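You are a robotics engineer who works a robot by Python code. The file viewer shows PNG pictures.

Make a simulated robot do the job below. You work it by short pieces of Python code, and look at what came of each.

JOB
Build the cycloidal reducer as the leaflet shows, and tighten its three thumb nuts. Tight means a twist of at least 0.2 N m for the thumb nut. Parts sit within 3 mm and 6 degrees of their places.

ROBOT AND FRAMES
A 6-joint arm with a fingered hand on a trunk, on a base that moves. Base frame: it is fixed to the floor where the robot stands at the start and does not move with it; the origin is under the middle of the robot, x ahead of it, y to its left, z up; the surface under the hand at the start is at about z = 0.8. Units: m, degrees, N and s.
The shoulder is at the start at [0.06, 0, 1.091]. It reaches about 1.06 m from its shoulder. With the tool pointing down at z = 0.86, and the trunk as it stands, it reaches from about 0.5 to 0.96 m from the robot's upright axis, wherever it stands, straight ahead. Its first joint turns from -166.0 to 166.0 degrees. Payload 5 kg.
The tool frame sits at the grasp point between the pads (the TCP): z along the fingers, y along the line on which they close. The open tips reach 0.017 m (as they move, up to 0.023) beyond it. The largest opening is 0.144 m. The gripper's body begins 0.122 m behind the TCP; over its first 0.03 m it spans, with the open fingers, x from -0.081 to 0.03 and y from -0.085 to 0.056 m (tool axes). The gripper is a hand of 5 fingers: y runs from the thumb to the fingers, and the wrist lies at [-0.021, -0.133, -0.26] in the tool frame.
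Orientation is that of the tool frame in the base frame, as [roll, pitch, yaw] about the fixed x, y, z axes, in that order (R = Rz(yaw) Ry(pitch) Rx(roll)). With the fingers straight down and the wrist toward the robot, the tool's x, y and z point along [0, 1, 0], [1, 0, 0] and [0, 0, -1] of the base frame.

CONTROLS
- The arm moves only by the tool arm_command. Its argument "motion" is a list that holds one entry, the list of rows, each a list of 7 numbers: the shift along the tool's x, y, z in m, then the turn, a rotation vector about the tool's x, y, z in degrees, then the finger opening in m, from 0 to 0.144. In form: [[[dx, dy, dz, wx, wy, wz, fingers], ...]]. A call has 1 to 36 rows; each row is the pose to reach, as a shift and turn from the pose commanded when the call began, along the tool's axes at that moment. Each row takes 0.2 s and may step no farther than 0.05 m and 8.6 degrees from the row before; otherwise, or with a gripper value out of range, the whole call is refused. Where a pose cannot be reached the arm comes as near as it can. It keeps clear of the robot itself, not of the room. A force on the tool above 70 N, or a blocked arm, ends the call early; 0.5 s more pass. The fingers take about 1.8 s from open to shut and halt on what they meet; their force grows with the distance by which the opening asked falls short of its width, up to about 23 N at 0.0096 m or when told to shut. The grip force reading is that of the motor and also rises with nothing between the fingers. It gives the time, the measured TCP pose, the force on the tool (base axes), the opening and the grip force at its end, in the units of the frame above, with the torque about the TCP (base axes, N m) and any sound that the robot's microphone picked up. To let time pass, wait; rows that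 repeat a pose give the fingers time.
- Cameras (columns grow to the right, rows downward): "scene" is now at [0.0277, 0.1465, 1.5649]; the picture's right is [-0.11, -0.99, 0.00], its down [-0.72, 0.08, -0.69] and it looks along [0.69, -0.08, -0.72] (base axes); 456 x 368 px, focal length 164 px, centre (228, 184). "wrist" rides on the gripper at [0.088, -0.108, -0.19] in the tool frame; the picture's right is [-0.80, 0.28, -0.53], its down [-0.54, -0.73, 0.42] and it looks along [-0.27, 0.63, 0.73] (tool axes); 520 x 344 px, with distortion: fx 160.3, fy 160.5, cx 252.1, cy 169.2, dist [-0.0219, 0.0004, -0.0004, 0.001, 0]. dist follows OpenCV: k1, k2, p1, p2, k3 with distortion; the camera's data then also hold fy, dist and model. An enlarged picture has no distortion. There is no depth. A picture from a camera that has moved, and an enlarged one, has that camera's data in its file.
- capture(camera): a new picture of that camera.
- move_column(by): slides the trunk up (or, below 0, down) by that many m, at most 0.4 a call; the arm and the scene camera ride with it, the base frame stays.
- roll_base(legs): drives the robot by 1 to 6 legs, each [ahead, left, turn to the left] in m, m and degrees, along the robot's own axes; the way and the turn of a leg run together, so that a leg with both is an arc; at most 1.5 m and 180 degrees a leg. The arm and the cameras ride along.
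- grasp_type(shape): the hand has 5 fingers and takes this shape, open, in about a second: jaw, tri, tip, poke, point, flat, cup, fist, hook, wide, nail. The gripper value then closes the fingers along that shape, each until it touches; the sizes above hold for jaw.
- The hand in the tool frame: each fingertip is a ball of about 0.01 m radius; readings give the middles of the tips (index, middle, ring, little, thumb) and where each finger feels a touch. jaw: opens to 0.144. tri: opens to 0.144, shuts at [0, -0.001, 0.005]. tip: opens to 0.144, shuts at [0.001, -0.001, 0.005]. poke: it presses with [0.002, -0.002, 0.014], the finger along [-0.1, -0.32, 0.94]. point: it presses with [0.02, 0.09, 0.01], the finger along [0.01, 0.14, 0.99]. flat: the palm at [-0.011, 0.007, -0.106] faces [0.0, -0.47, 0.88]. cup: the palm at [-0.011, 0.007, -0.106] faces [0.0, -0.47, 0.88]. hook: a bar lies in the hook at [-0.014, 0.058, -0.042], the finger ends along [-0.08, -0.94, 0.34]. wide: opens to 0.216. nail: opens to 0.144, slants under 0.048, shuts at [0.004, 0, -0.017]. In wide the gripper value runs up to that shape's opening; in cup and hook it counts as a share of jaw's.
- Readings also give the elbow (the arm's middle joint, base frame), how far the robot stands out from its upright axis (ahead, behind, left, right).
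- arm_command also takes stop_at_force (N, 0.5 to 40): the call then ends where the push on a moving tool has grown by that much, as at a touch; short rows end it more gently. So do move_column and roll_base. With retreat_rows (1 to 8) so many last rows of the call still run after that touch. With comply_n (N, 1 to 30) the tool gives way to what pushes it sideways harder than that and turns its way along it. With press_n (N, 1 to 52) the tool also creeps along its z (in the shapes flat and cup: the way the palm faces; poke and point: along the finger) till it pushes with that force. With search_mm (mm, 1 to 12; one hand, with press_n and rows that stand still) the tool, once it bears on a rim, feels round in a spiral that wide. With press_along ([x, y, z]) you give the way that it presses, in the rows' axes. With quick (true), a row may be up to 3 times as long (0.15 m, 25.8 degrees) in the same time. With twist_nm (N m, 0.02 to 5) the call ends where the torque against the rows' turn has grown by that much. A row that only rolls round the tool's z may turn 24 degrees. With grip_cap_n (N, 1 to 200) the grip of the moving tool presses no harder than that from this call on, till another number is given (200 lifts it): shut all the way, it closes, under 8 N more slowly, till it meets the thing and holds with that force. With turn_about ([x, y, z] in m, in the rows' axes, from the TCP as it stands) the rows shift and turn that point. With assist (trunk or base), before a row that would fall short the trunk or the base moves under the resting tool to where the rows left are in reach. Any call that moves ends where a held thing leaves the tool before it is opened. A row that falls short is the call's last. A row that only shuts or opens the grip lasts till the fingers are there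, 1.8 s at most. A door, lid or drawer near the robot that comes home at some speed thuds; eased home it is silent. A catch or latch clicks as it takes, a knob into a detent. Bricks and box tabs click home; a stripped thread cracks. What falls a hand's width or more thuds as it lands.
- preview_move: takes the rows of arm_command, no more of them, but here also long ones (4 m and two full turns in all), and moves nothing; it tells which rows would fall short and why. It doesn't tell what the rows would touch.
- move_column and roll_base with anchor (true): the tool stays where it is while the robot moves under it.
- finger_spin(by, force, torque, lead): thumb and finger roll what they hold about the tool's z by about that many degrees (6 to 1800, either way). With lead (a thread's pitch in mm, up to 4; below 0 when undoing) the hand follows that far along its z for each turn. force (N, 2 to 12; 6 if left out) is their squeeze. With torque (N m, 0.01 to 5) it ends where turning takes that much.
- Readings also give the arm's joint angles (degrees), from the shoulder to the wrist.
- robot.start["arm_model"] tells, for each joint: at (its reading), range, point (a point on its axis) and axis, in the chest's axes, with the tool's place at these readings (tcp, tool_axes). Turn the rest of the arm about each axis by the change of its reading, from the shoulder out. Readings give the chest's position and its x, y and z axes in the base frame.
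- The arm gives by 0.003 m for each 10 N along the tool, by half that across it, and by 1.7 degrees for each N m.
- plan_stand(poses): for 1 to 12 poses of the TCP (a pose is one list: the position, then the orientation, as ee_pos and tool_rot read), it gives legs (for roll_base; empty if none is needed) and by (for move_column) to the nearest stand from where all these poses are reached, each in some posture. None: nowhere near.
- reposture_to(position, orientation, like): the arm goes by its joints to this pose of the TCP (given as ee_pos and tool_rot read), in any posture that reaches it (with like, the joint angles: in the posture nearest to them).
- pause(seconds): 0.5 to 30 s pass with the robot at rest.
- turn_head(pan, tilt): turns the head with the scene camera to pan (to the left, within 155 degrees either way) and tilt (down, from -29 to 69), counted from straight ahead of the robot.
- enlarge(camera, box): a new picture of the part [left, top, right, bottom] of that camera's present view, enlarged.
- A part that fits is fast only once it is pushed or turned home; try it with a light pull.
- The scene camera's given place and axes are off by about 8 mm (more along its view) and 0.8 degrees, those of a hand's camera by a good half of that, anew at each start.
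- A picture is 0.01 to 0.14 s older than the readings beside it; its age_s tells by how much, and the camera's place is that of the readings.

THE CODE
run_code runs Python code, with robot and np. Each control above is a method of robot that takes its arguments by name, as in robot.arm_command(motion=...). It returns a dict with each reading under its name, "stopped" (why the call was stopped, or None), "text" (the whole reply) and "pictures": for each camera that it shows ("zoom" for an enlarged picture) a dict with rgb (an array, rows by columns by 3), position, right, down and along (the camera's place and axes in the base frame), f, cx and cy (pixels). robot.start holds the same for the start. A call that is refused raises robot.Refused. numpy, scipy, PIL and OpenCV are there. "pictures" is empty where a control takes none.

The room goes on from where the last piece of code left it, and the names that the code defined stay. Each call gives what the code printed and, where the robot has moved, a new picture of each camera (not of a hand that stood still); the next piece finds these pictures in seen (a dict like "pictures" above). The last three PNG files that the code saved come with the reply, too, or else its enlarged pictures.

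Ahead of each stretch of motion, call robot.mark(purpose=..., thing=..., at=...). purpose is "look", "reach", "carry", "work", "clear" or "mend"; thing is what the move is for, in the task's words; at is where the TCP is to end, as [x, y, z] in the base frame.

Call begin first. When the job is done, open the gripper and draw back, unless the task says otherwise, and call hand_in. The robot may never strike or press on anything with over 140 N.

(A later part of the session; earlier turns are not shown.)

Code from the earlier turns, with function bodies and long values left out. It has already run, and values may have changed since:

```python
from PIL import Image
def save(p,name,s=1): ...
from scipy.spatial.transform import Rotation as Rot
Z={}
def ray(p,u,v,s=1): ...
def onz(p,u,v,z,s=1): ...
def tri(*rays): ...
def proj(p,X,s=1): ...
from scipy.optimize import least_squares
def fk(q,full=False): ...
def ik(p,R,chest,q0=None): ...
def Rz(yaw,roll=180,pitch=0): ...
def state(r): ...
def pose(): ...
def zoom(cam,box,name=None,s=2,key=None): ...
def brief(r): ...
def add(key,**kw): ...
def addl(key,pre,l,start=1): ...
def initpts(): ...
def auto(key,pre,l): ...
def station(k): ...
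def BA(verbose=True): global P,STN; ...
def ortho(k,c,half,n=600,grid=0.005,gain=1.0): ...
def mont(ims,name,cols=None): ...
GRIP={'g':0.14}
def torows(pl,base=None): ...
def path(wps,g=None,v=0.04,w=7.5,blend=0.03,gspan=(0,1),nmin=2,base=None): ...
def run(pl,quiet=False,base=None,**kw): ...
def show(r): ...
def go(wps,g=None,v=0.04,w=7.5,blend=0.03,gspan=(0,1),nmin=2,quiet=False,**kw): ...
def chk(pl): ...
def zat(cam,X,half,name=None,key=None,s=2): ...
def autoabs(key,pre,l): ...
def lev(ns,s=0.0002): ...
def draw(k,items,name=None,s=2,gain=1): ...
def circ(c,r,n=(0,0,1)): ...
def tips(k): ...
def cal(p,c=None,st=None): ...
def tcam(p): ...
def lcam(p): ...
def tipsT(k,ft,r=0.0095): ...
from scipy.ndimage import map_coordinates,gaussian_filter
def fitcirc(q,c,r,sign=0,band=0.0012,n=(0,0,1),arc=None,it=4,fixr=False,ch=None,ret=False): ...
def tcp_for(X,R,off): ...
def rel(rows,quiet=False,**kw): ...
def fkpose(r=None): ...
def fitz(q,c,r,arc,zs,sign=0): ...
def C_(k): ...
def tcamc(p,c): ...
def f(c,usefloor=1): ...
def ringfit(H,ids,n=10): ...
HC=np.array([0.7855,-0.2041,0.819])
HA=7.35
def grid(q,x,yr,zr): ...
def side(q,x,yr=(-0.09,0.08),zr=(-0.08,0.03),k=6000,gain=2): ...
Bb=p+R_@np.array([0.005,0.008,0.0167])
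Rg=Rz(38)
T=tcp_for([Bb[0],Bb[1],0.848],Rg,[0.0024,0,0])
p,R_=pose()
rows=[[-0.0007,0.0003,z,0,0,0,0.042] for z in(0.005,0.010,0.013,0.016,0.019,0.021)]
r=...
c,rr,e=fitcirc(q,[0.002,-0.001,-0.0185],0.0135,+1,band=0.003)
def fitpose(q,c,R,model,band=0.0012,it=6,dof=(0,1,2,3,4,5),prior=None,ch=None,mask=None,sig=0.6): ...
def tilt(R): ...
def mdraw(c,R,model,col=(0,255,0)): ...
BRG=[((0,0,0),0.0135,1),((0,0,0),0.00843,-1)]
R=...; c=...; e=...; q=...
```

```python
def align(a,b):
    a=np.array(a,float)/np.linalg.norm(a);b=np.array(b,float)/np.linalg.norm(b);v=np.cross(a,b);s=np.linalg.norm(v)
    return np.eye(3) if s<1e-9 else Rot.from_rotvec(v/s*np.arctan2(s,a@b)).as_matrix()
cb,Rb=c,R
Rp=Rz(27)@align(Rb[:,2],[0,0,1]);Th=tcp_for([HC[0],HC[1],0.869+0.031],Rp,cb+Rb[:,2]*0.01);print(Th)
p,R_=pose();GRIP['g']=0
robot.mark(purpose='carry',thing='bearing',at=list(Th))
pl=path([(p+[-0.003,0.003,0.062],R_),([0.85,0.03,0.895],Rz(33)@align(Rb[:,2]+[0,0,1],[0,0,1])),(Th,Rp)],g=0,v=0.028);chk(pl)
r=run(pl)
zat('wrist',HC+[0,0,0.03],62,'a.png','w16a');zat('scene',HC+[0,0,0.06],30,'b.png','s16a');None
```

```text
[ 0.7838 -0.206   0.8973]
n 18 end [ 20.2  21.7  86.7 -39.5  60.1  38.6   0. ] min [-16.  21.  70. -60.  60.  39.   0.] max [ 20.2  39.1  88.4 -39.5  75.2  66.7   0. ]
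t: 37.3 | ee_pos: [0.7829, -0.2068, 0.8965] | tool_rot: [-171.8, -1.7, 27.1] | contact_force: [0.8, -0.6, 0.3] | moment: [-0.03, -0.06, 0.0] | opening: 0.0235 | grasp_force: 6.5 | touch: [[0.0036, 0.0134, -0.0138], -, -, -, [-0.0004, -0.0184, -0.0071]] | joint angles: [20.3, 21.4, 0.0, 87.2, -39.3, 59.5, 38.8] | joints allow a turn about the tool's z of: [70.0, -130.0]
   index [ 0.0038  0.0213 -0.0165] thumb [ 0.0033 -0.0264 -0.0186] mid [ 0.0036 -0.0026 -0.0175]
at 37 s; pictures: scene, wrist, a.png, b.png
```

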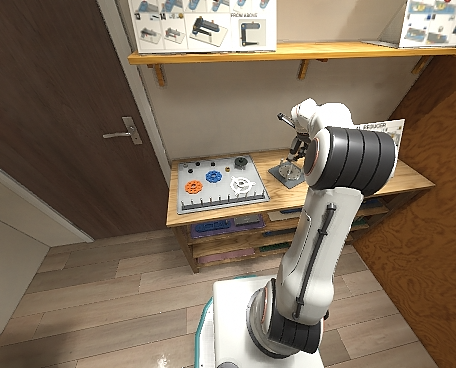

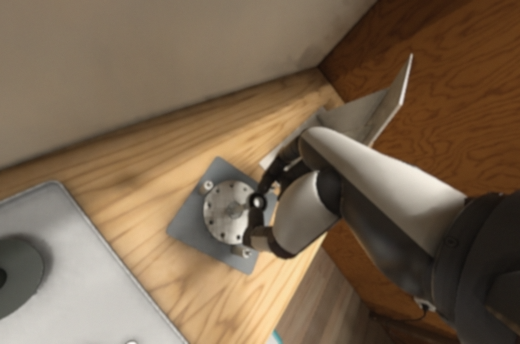

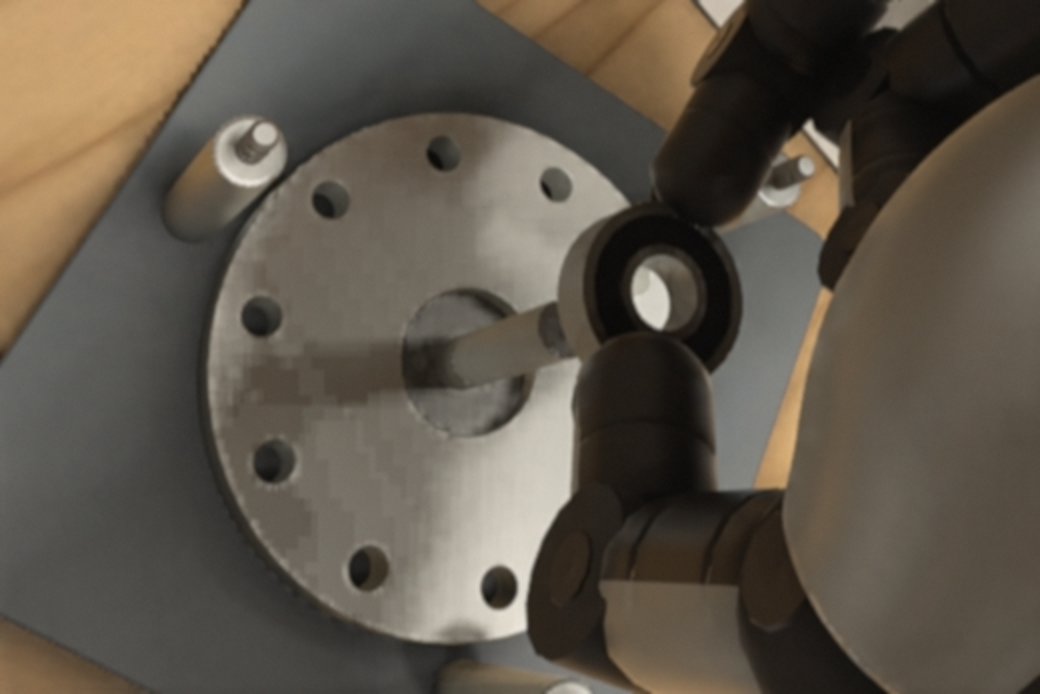

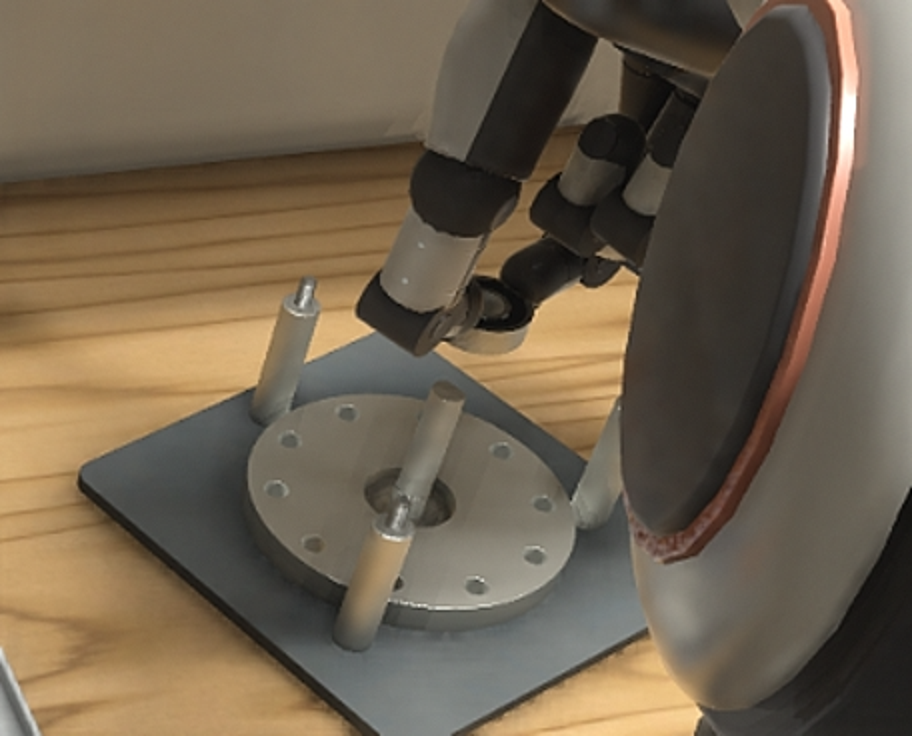

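```python
def hole(i,z=0.0,r=0.048): a=np.radians(HA+36*(i-1));return np.array([r*np.cos(a),r*np.sin(a),z])
def post(i,z): a=np.radians(HA+18+120*i);return np.array([0.07*np.cos(a),0.07*np.sin(a),z])
zat('wrist',HC+[0.005,0.01,0.01],48,key='w16b');zat('wrist',pose()[0]+[0,0,0.01],35,key='w16c')
q=lcam('w16b');L=[]
for i,uv in zip((9,10,1,2,3,4,5),((556,184),(443,153),(331,200),(261,316),(273,461),(368,567),(499,587))):
    c0=onz(lcam('w16a'),*uv,0.819,2);c1,rr,e=fitcirc(q,c0,0.0042,+1,band=0.0008);L.append(c1);print(i,c1,round(rr,5),round(e,3))
x,e=ringfit(np.array(L),(9,10,1,2,3,4,5));print(x,np.degrees(x[3]),e)
print(fitcirc(q,[x[0],x[1],0.819],0.0162,0,band=0.001,arc=[(-60,200)]),fitcirc(q,[x[0],x[1],0.819],0.058,0,band=0.001,arc=[(-40,160)]))
Image.fromarray(ortho(lcam('w16a'),[x[0],x[1],0.819],0.08,900,0.01,gain=1.3)).save('a.png')
qb=tcam(Z['w16c']);cb,Rb,e,sd=fitpose(qb,cb,Rb,BRG,band=0.0015,dof=(0,1,2,3,4),it=8);print(cb,tilt(Rb),e,sd)
draw(qb,mdraw(cb,Rb,BRG+[((0,0,0),0.016,0),((0,0,0.0095),0.016,0),((0,0,0.01),0.006,0)]),'b.png',gain=2.5);None
```

```text
9 [ 0.8053 -0.2481  0.819 ] 0.00434 0.073
10 [ 0.827  -0.2276  0.819 ] 0.00426 0.071
1 [ 0.8325 -0.1983  0.819 ] 0.00432 0.063
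2 [ 0.8197 -0.1713  0.819 ] 0.00434 0.033
3 [ 0.7935 -0.157   0.819 ] 0.00436 0.04
4 [ 0.7639 -0.1608  0.819 ] 0.00435 0.025
5 [ 0.7422 -0.1813  0.819 ] 0.00434 0.026
[ 0.7846 -0.2045  0.0483 -6.1547] -352.6364909896223 7.650807789252867e-05
(array([ 0.7847, -0.2043,  0.819 ]), np.float64(0.016499954079840437), 0.052133527789930904) (array([ 0.7846, -0.2047,  0.819 ]), np.float64(0.05835328104563048), 0.04437881499783243)
[ 0.003  -0.0027 -0.0126] [-2.0074  7.4957] (0.046, 207) [0.0002 0.0003 0.0005 0.0052 0.0062]
at 37 s; pictures: a.png, b.png
```

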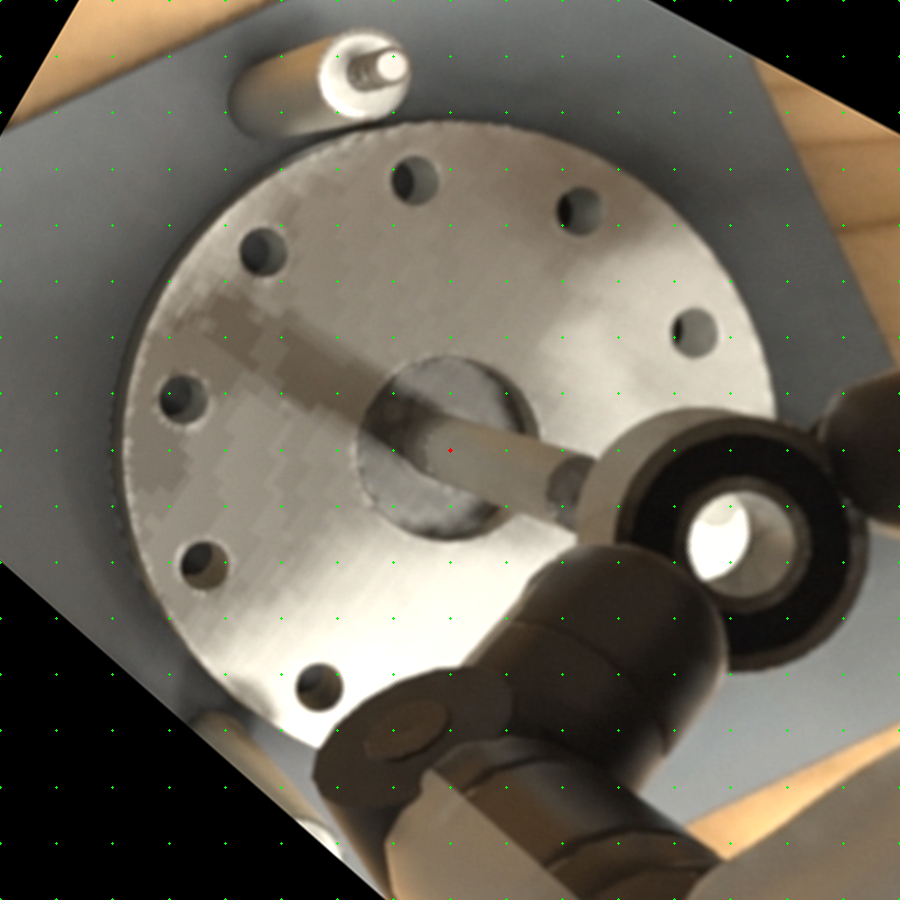

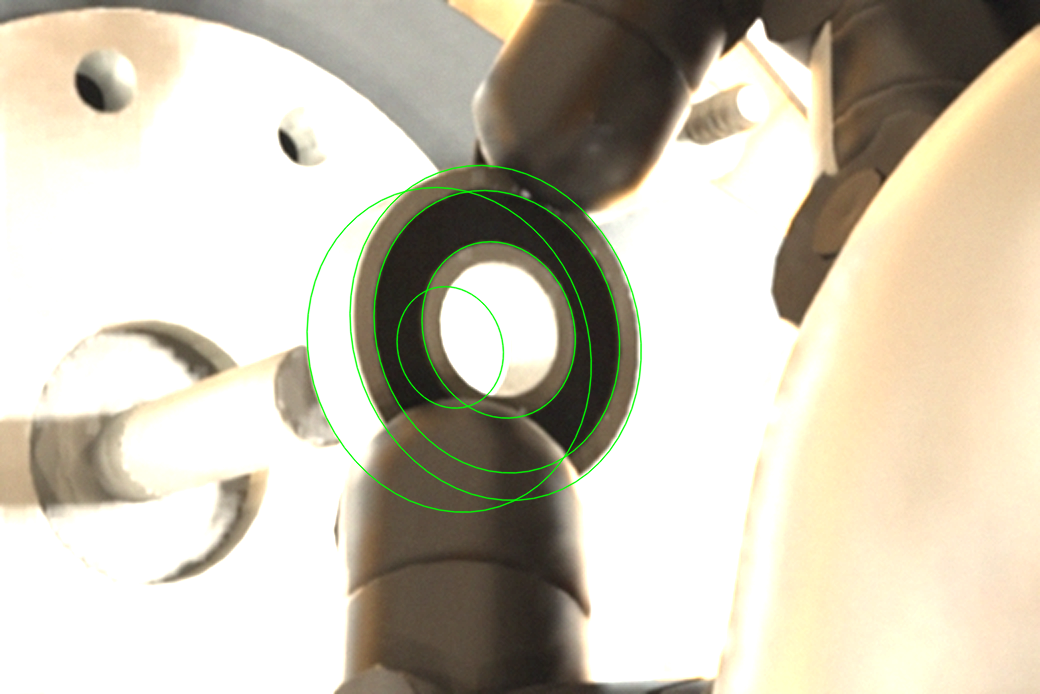

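```python
def HM(ids=range(1,11),rim=None): 
    m=[(hole(i),0.0043,1) for i in ids]
    if rim: m.append(((0,0,0),0.058,0,rim))
    return m
q=lcam('w16b');hc,hR,e,sd=fitpose(q,[0.7846,-0.2045,0.819],np.eye(3),HM((9,10,1,2,3,4,5)),band=0.0008,prior=[0.005]*3+[0.003]*3);print('housing',hc,np.degrees(Rot.from_matrix(hR).as_rotvec()),e,sd)
BRG=[((0,0,0),0.01354,1),((0,0,0),0.00845,-1)]
cb,Rb,e,sd=fitpose(qb,cb,Rb,BRG,band=0.001,dof=(0,1,2,3,4));p,R_=pose()
bw=p+R_@cb;bR=R_@Rb;bh=hR.T@(bw-hc);bRh=hR.T@bR;print('bearing top in housing',bh,'bottom',bh+bRh[:,2]*0.01,tilt(bRh))
zat('scene',HC+[0,0,0.035],20,key='s16b');qs=C_('s16b')
sc,sR,e,sd=fitpose(qs,HC,np.eye(3),HM((1,2,3,4,6,7,8,9)),band=0.0015,dof=(0,1,5));print('scene housing',sc,np.degrees(Rot.from_matrix(sR).as_rotvec()),e)
it=mdraw(sc+sR@bh,sR@bRh,[((0,0,0),0.016,0),((0,0,0.01),0.016,0)])+mdraw(sc,sR,[((0,0,0.05),0.006,0),((0,0,0),0.0164,0)]+[(post(i,0.054),0.003,0) for i in range(3)]+[(post(i,0.042),0.007,0) for i in range(3)]+HM(),(255,0,0))
draw(qs,it,'a.png',s=3,gain=1.4)
it=mdraw(hc,hR,[((0,0,0.05),0.006,0),((0,0,0),0.0164,0),((0,0,0),0.058,0)]+[(post(i,0.054),0.003,0) for i in range(3)]+[(post(i,0.042),0.007,0) for i in range(3)]+HM(),(255,0,0));draw(lcam('w16a'),it,'b.png');None
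```

```text
housing [ 0.7849 -0.2037  0.8209] [ 0.221  -0.3563  0.0453] (0.04, 338) [0.     0.     0.0001 0.0016 0.0015 0.0004]
bearing top in housing [ 0.0004 -0.0011  0.0878] bottom [ 0.0002 -0.0011  0.0778] [-0.9713  0.2349]
scene housing [ 0.7847 -0.2044  0.819 ] [ 0.      0.     -0.2402] (0.148, 329)
at 37 s; pictures: a.png, b.png
```

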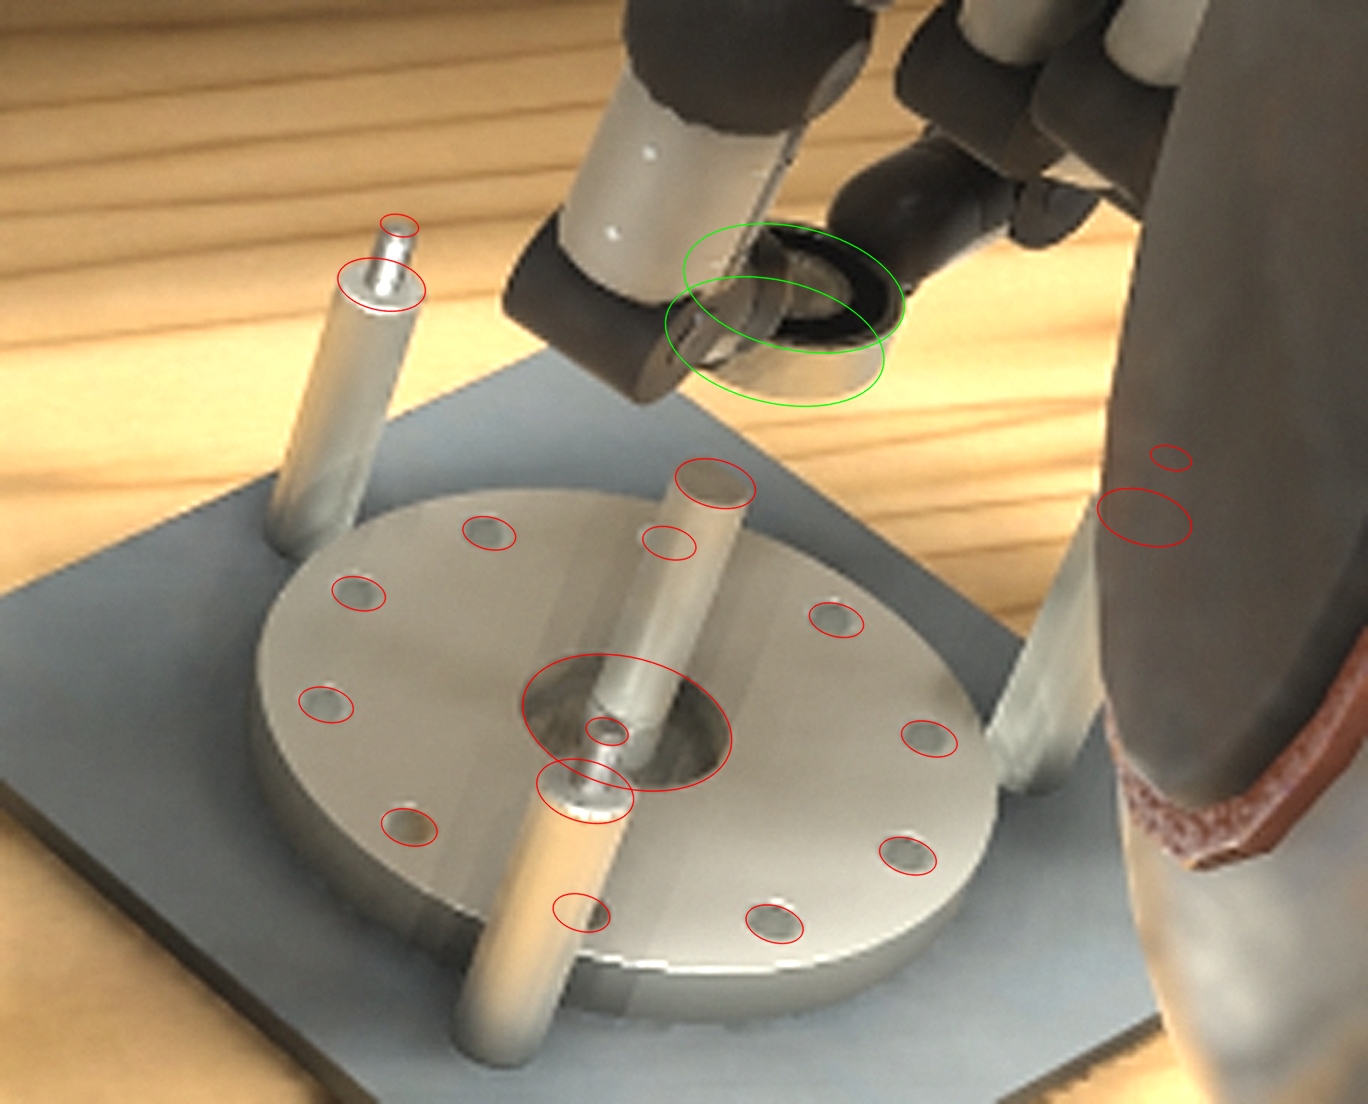

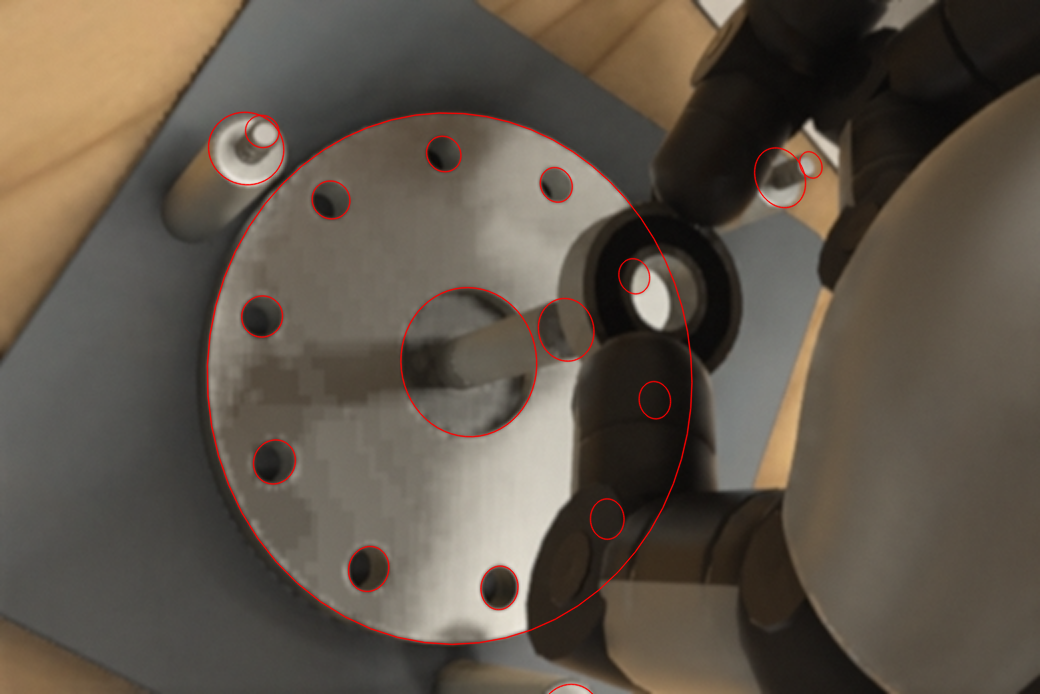

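```python
def moverows(dp,dR=None,about=None,fr=None,g=None):
    """tool poses for shifts dp (list, frame of the reading) with a turn dR about the point 'about', phased in by fr"""
    p,R_=pose();g=GRIP['g'] if g is None else g;out=[];rv=np.zeros(3) if dR is None else Rot.from_matrix(dR).as_rotvec();about=p if about is None else np.array(about)
    for i,d in enumerate(dp):
        D=Rot.from_rotvec(rv*(1 if fr is None else fr[min(i,len(fr)-1)])).as_matrix();out.append((about+D@(p-about)+np.array(d),D@R_,g[i] if np.ndim(g) else g))
    return out
ax=hR[:,2];lat=hR@np.array([0.0,0.0013,0]);dR=align(-bR[:,2],ax);bot=bw+bR[:,2]*0.01
robot.mark(purpose='carry',thing='bearing',at=[0.783,-0.2055,0.818])
r=run(moverows([lat*0.5-ax*0.006,lat-ax*0.017,lat-ax*0.024],dR,bot,[0.5,1]),quiet=True)
r=run(moverows([-ax*z for z in(0.0015,0.003,0.0045,0.006,0.0075,0.009,0.012)]),stop_at_force=1.5)
zat('wrist',pose()[0]+[0,0,0.0],45,key='w17a');qb=tcam(Z['w17a']);cb2,Rb2,e,sd=fitpose(qb,cb,Rb,BRG,band=0.0015,dof=(0,1,2,3,4));print(cb2,tilt(Rb2),e)
draw(qb,[],'a.png',gain=1.6);zat('scene',HC+[0,0,0.035],20,'b.png',key='s17a');None
```

```text
t: 40.1 | ee_pos: [0.7839, -0.2037, 0.8675] | tool_rot: [-172.1, -2.3, 27.0] | contact_force: [0.0, -0.8, 0.0] | moment: [-0.02, 0.0, 0.01] | opening: 0.0224 | grasp_force: 3.0 | touch: [[0.0038, 0.0131, -0.0141], -, -, -, [-0.0008, -0.0179, -0.0074]] | joint angles: [20.2, 22.1, 0.0, 90.4, -39.2, 54.5, 42.8] | joints allow a turn about the tool's z of: [80.0, -140.0] | stopped in row 6: the force on the tool changed by as much as was asked; the commanded pose now lies on the row's line, as far along as the tool got
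   index [ 0.0024  0.021  -0.0149] thumb [ 0.003  -0.0253 -0.0189] mid [ 0.0027 -0.0021 -0.0169]
[ 0.0031 -0.002  -0.0111] [-7.5118  8.1127] (0.05, 207)
at 40 s; pictures: scene, wrist, a.png, b.png
```

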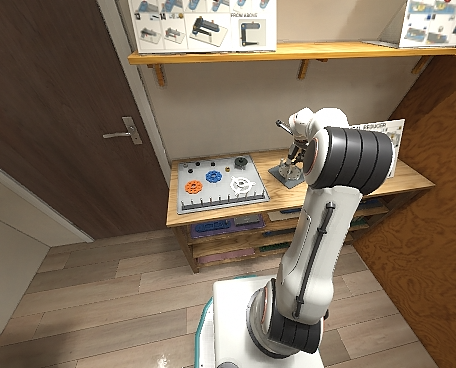

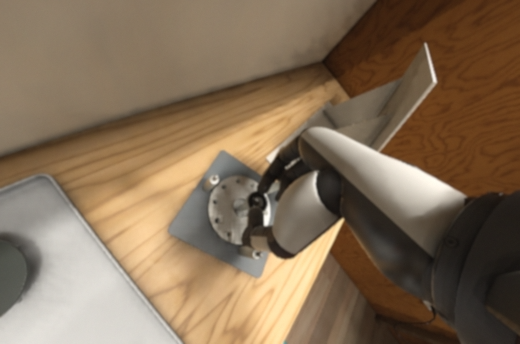

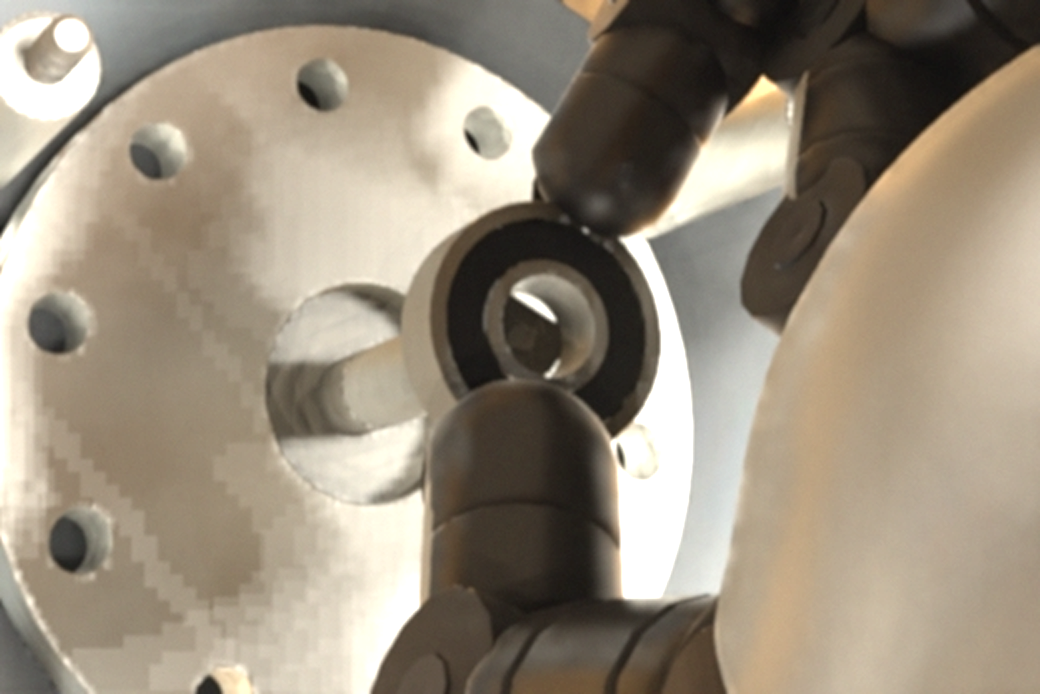

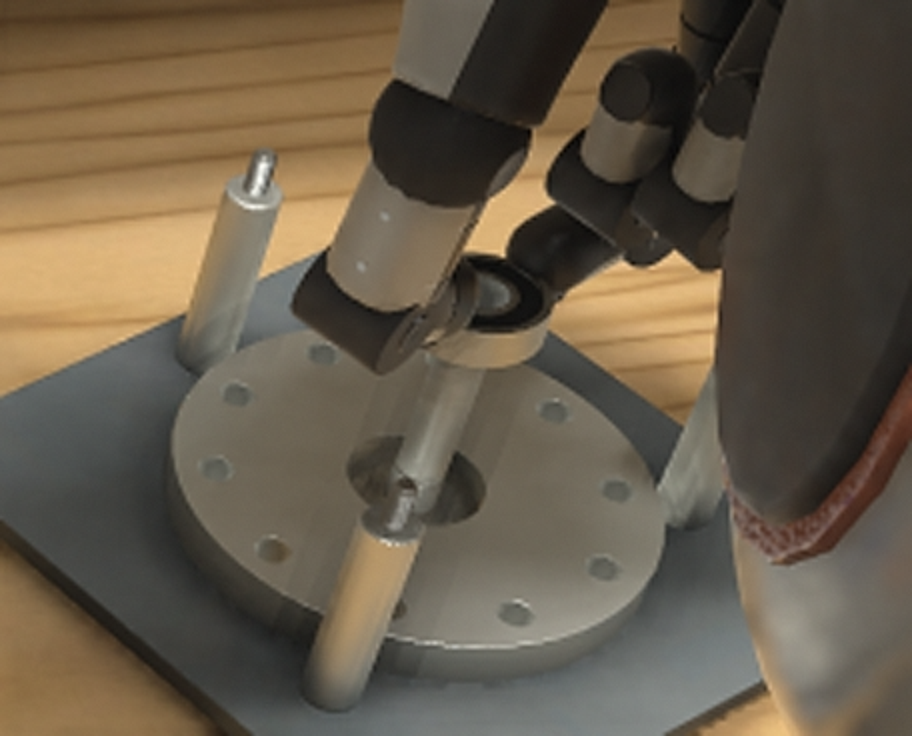

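```python
def hfit(key,ids,model=None):
    q=lcam(key);global HCL
    c,R,e,sd=fitpose(q,HCL,np.eye(3),model or HM(ids),band=0.002,it=7,prior=[0.005]*3+[0.003]*3);print('housing',c,np.degrees(Rot.from_matrix(R).as_rotvec()).round(2),e);return c,R
HCL=hc.copy()
zat('wrist',HC+[0.005,0.012,0.005],54,key='w17b');zat('wrist',pose()[0]+[0,0,0.008],26,key='w17c')
hc,hR=hfit('w17b',(9,10,1,2,3,4));p,R_=pose()
qb=tcam(Z['w17c']);cb2,Rb2,e,sd=fitpose(qb,cb2,Rb2,BRG,band=0.001,dof=(0,1,2,3,4));print(cb2,tilt(Rb2),e)
bw=p+R_@cb2;bR=R_@Rb2;bh=hR.T@(bw-hc);bRh=hR.T@bR;print('bearing top in housing',bh,'bottom',bh+bRh[:,2]*0.01,tilt(bRh))
draw(lcam('w17c'),mdraw(hc,hR,[((0,0,0.05),0.006,0)],(255,0,0))+mdraw(bw,bR,[((0,0,0.01),0.0062,0),((0,0,0.0),0.0062,0)]),'a.png',gain=2.2)
draw(lcam('w17c'),[],'b.png',gain=2.2)
qs=C_('s17a');sc,sR,e,sd=fitpose(qs,HC,np.eye(3),HM((1,2,3,4,6,7,8,9)),band=0.0015,dof=(0,1,5))
draw(qs,mdraw(sc+sR@bh,sR@bRh,[((0,0,0),0.016,0),((0,0,0.01),0.016,0)])+mdraw(sc,sR,[((0,0,0.05),0.006,0),((0,0,0.03),0.006,0)]+HM(),(255,0,0)),'c.png',s=2,gain=1.4);None
```

```text
housing [ 0.786  -0.2026  0.8213] [ 0.39 -0.08 -0.11] (0.059, 289)
[ 0.0031 -0.0021 -0.0111] [-7.214   8.9225] (0.041, 201)
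bearing top in housing [0.0001 0.001  0.0576] bottom [-0.0005  0.0004  0.0477] [-3.922 -3.499]
at 40 s; pictures: a.png, b.png, c.png
```

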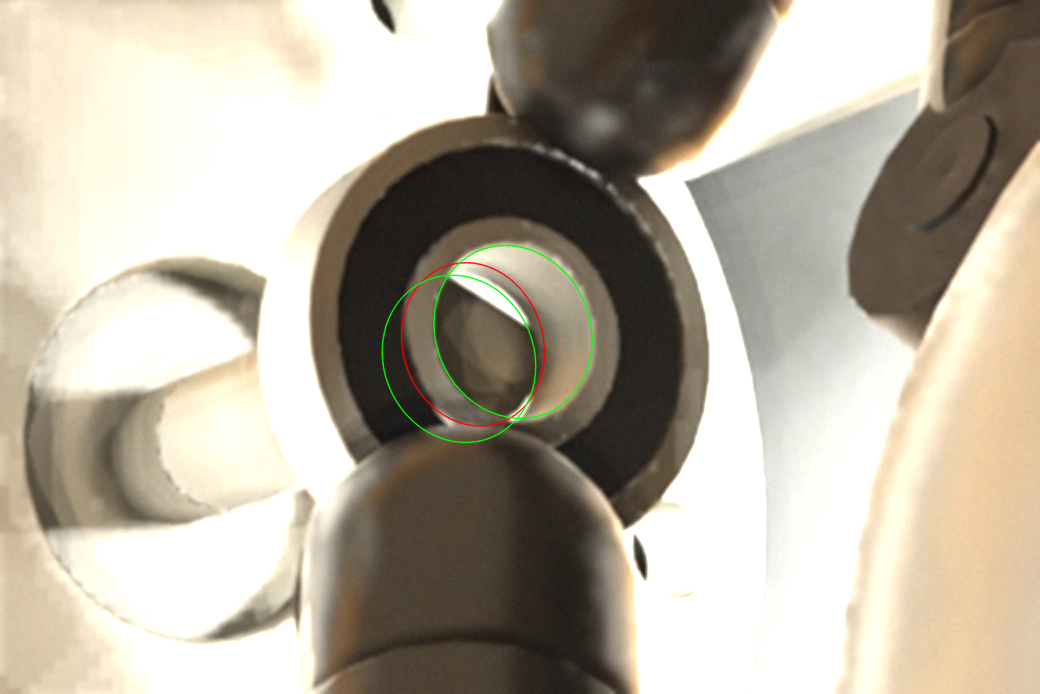

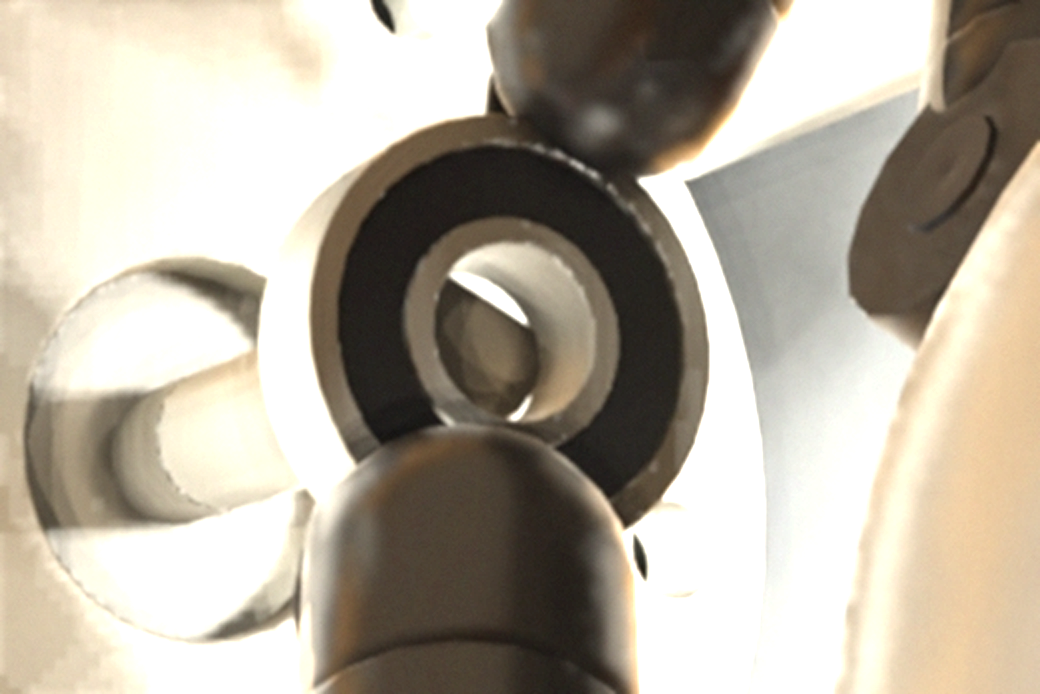

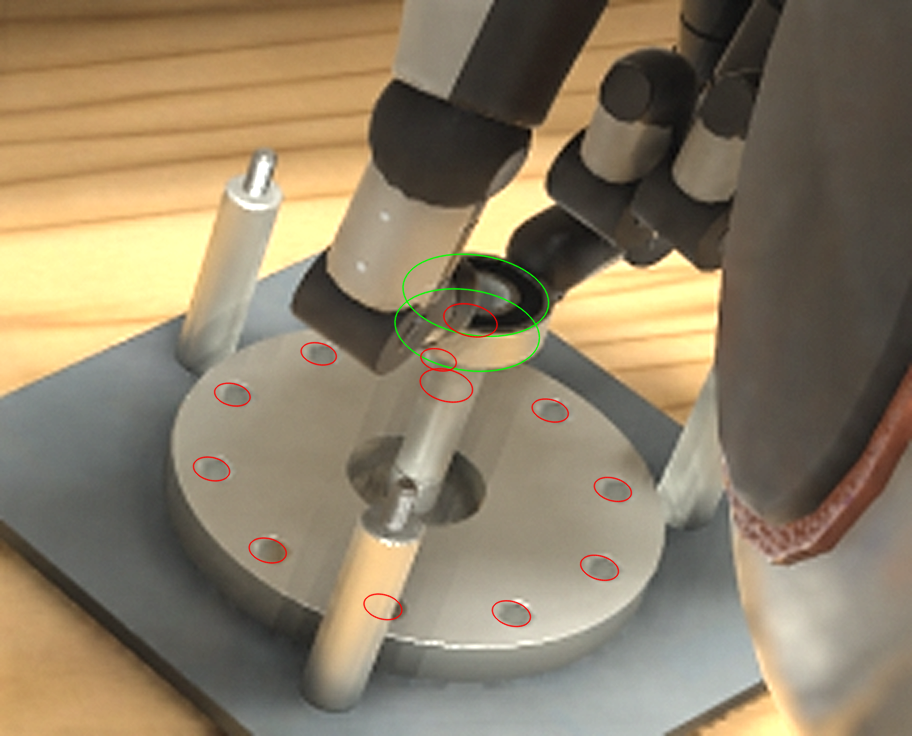

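```python
ax=hR[:,2];lat=np.array([-0.0004,-0.0009,0]);dR=Rot.from_rotvec(0.5*Rot.from_matrix(align(-bR[:,2],ax)).as_rotvec()).as_matrix()
r=run(moverows([lat*0.6,lat-ax*0.001,lat-ax*0.0025,lat-ax*0.0045,lat-ax*0.007,lat-ax*0.010,lat-ax*0.014],dR,bw,[0.5,1]),stop_at_force=3)
zat('wrist',HC+[0.005,0.012,0.005],58,key='w18b');zat('wrist',pose()[0]+[0,0,0.008],30,key='w18c')
hc,hR=hfit('w18b',(9,10,1,2,3,4));p,R_=pose()
qb=tcam(Z['w18c']);cb2,Rb2,e,sd=fitpose(qb,cb2,Rb2,BRG,band=0.002,dof=(0,1,2,3,4),it=8);print(cb2,tilt(Rb2),e)
bw=p+R_@cb2;bR=R_@Rb2;bh=hR.T@(bw-hc);bRh=hR.T@bR;print('bearing top in housing',bh,'bottom',bh+bRh[:,2]*0.01,tilt(bRh))
draw(lcam('w18b'),mdraw(bw,bR,BRG),'a.png',gain=1.8);zat('scene',HC+[0,0,0.035],20,'b.png',key='s18a');None
```

```text
t: 42.0 | ee_pos: [0.785, -0.2051, 0.852] | tool_rot: [-171.4, -4.6, 27.1] | contact_force: [-1.5, 0.1, 0.7] | moment: [0.0, -0.02, 0.02] | opening: 0.0224 | grasp_force: 3.6 | touch: [[0.0045, 0.0124, -0.0144], -, -, -, [-0.0008, -0.0179, -0.0074]] | joint angles: [21.2, 22.2, 0.0, 92.5, -35.9, 50.0, 43.6] | joints allow a turn about the tool's z of: [80.0, -140.0]
   index [ 0.0024  0.021  -0.0149] thumb [ 0.003  -0.0253 -0.0189] mid [ 0.0027 -0.0021 -0.0169]
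housing [ 0.7857 -0.2039  0.8202] [0.07 0.09 0.1 ] (0.037, 276)
[ 0.0018 -0.0016 -0.01  ] [-5.9327  9.1263] (0.056, 190)
bearing top in housing [ 0.     -0.0006  0.042 ] bottom [-0.0001 -0.0008  0.032 ] [-0.7985 -1.107 ]
at 42 s; pictures: scene, wrist, a.png, b.png
```

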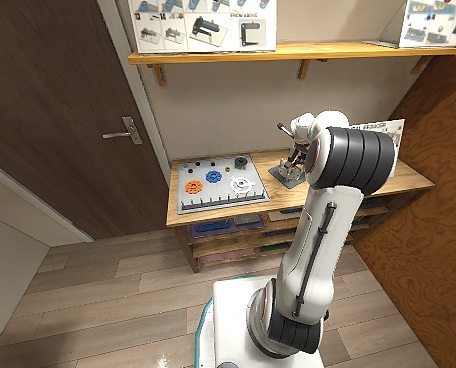

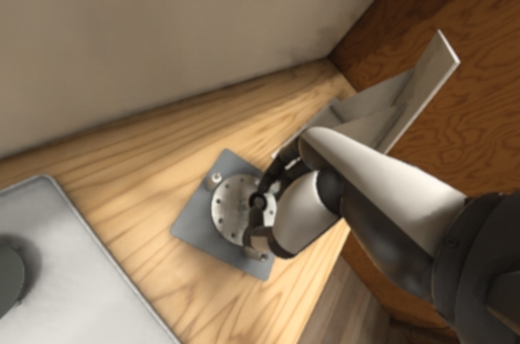

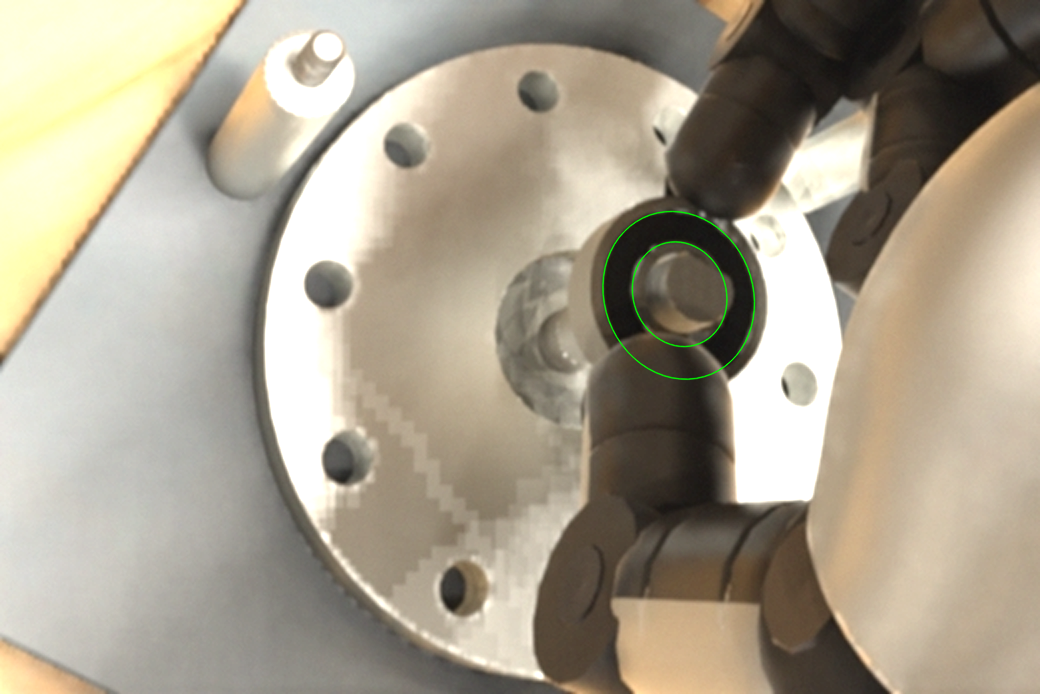

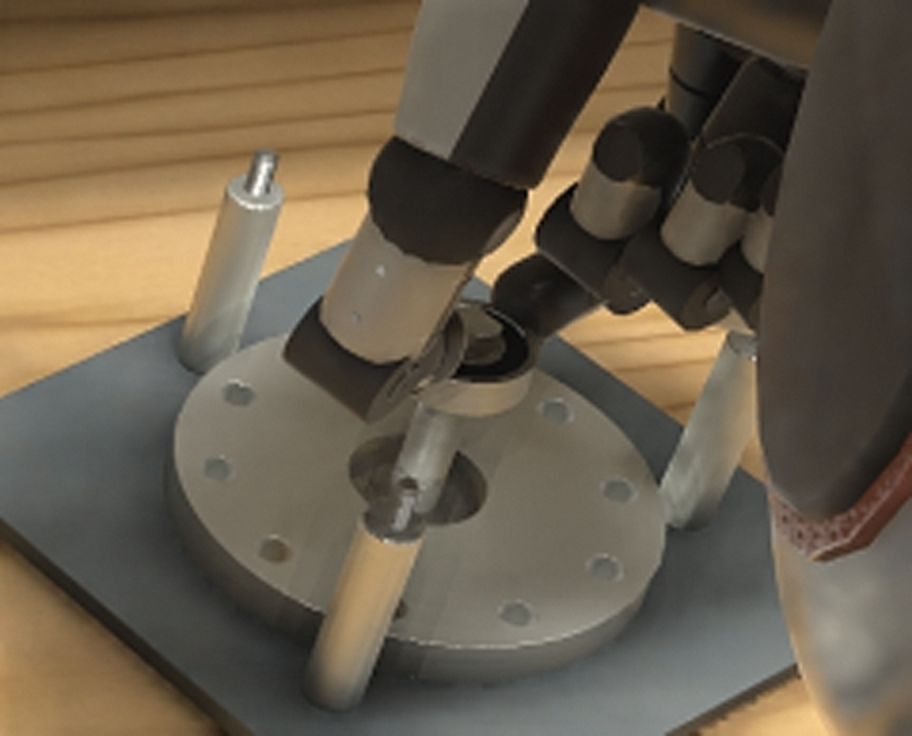

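```python
ax=hR[:,2];lat=np.array([0.0,0.0004,0])
r=run(moverows([lat-ax*z for z in(0.004,0.009,0.013,0.016,0.019,0.022,0.025,0.028,0.030,0.032,0.034)]),stop_at_force=3)
zat('wrist',HC+[0.005,0.012,0.005],62,key='w19b');draw(lcam('w19b'),[],'a.png',gain=1.6);zat('scene',HC+[0,0,0.025],20,'b.png',key='s19a');None
```

```text
t: 44.5 | ee_pos: [0.783, -0.2056, 0.8177] | tool_rot: [-171.4, -4.6, 27.1] | contact_force: [-0.3, -0.1, -0.4] | moment: [0.01, 0.02, -0.01] | opening: 0.0229 | grasp_force: 6.5 | touch: [[0.0008, 0.0121, -0.0112], -, -, -, [-0.0012, -0.0174, -0.0067]] | joint angles: [21.3, 24.1, 0.0, 94.8, -36.5, 45.5, 47.4] | joints allow a turn about the tool's z of: [90.0, -20.0]
   index [ 0.0038  0.0202 -0.0154] thumb [ 0.003  -0.0253 -0.0189] mid [ 0.0034 -0.0026 -0.0171]
at 45 s; pictures: scene, wrist, a.png, b.png
```

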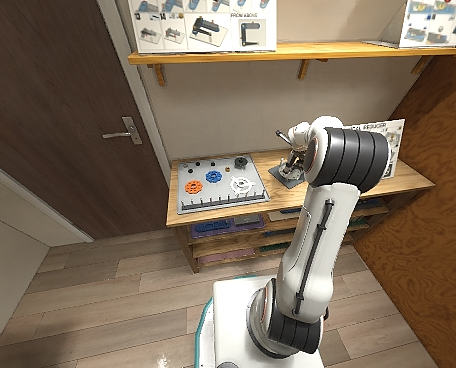

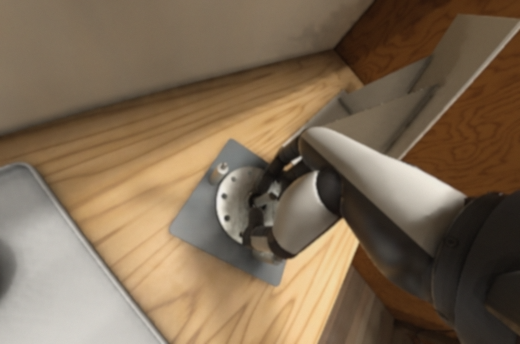

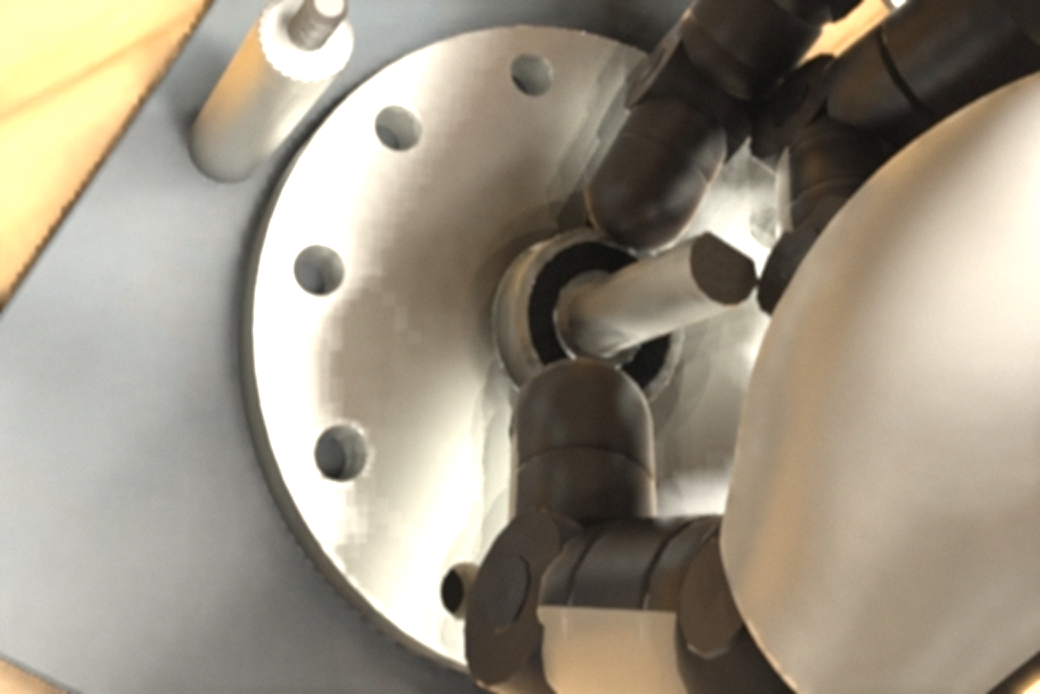

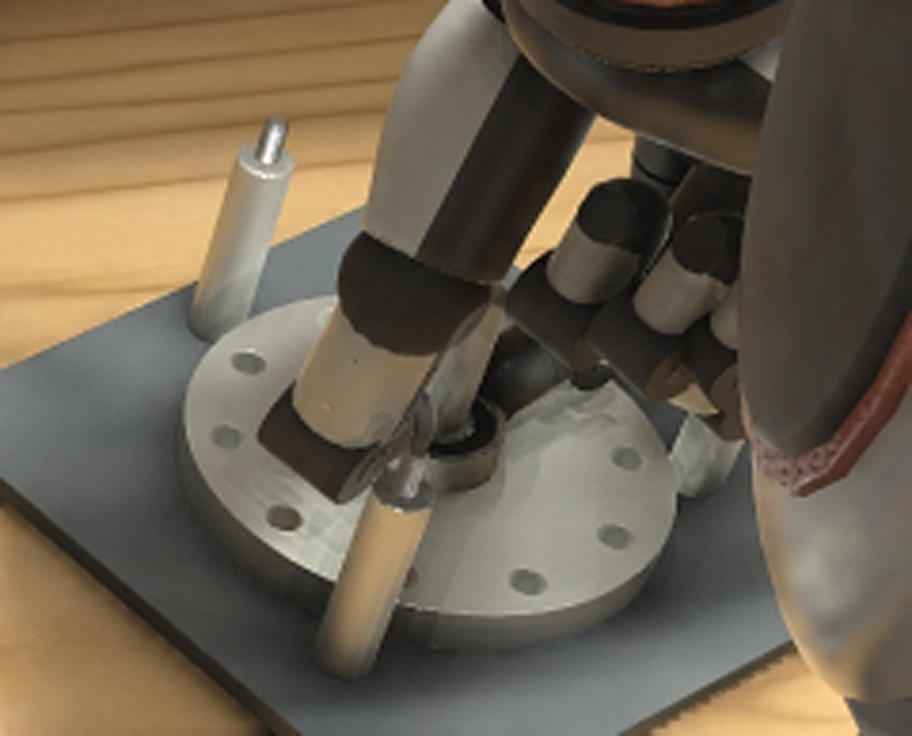

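```python
r=run(moverows([-ax*z for z in(0.0015,0.003,0.0045,0.006,0.0075,0.009)]),stop_at_force=3)
robot.mark(purpose='clear',thing='bearing',at=list(pose()[0]+[0,0,0.004]))
r=run(moverows([0*ax,ax*0.001,ax*0.004],g=[0.036,0.036,0.036]))
zat('wrist',HC+[0.005,0.012,0.005],62,key='w20b');zat('wrist',HC,30,key='w20c')
hc,hR=hfit('w20b',(10,1,2,3))
c,R,e,sd=fitpose(lcam('w20c'),hc+[0,0,0.001],hR,BRG,band=0.002,dof=(2,));print(hR.T@(c-hc),e)
draw(lcam('w20c'),mdraw(c,R,BRG),'a.png',gain=1.6);zat('scene',HC+[0,0,0.015],15,'b.png',key='s20a');None
```

```text
t: 45.7 | ee_pos: [0.784, -0.2057, 0.817] | tool_rot: [-171.5, -4.6, 27.1] | contact_force: [-0.3, 0.2, 0.0] | moment: [-0.01, 0.01, 0.04] | opening: 0.0234 | grasp_force: 7.2 | touch: [[0.0009, 0.015, -0.0097], -, -, -, [-0.0007, -0.0176, -0.0066]] | joint angles: [21.3, 24.3, 0.0, 94.8, -36.6, 45.2, 47.6] | joints allow a turn about the tool's z of: [90.0, -20.0] | stopped in row 3: the force on the tool changed by as much as was asked; the commanded pose now lies on the row's line, as far along as the tool got
   index [ 0.0038  0.0202 -0.0154] thumb [ 0.0028 -0.0258 -0.0175] mid [ 0.0033 -0.0028 -0.0164]
t: 47.6 | ee_pos: [0.7842, -0.2014, 0.8188] | tool_rot: [-171.5, -4.4, 27.3] | contact_force: [2.9, 4.2, -2.0] | moment: [-0.05, 0.12, 0.15] | opening: 0.038 | grasp_force: 0.1 | touch: [-, [-0.0226, 0.0508, -0.0488], -, -, -] | joint angles: [21.0, 24.0, 0.0, 94.7, -36.7, 45.8, 47.2] | joints allow a turn about the tool's z of: [90.0, -20.0]
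   index [ 0.0023  0.0301 -0.015 ] thumb [ 0.0022 -0.0303 -0.018 ] mid [ 0.0023 -0.0001 -0.0165]
housing [ 0.7849 -0.2031  0.8191] [-0.    0.1  -0.05] (0.035, 194)
[-0.     -0.      0.0039] (0.063, 187)
at 48 s; pictures: scene, wrist, a.png, b.png
```

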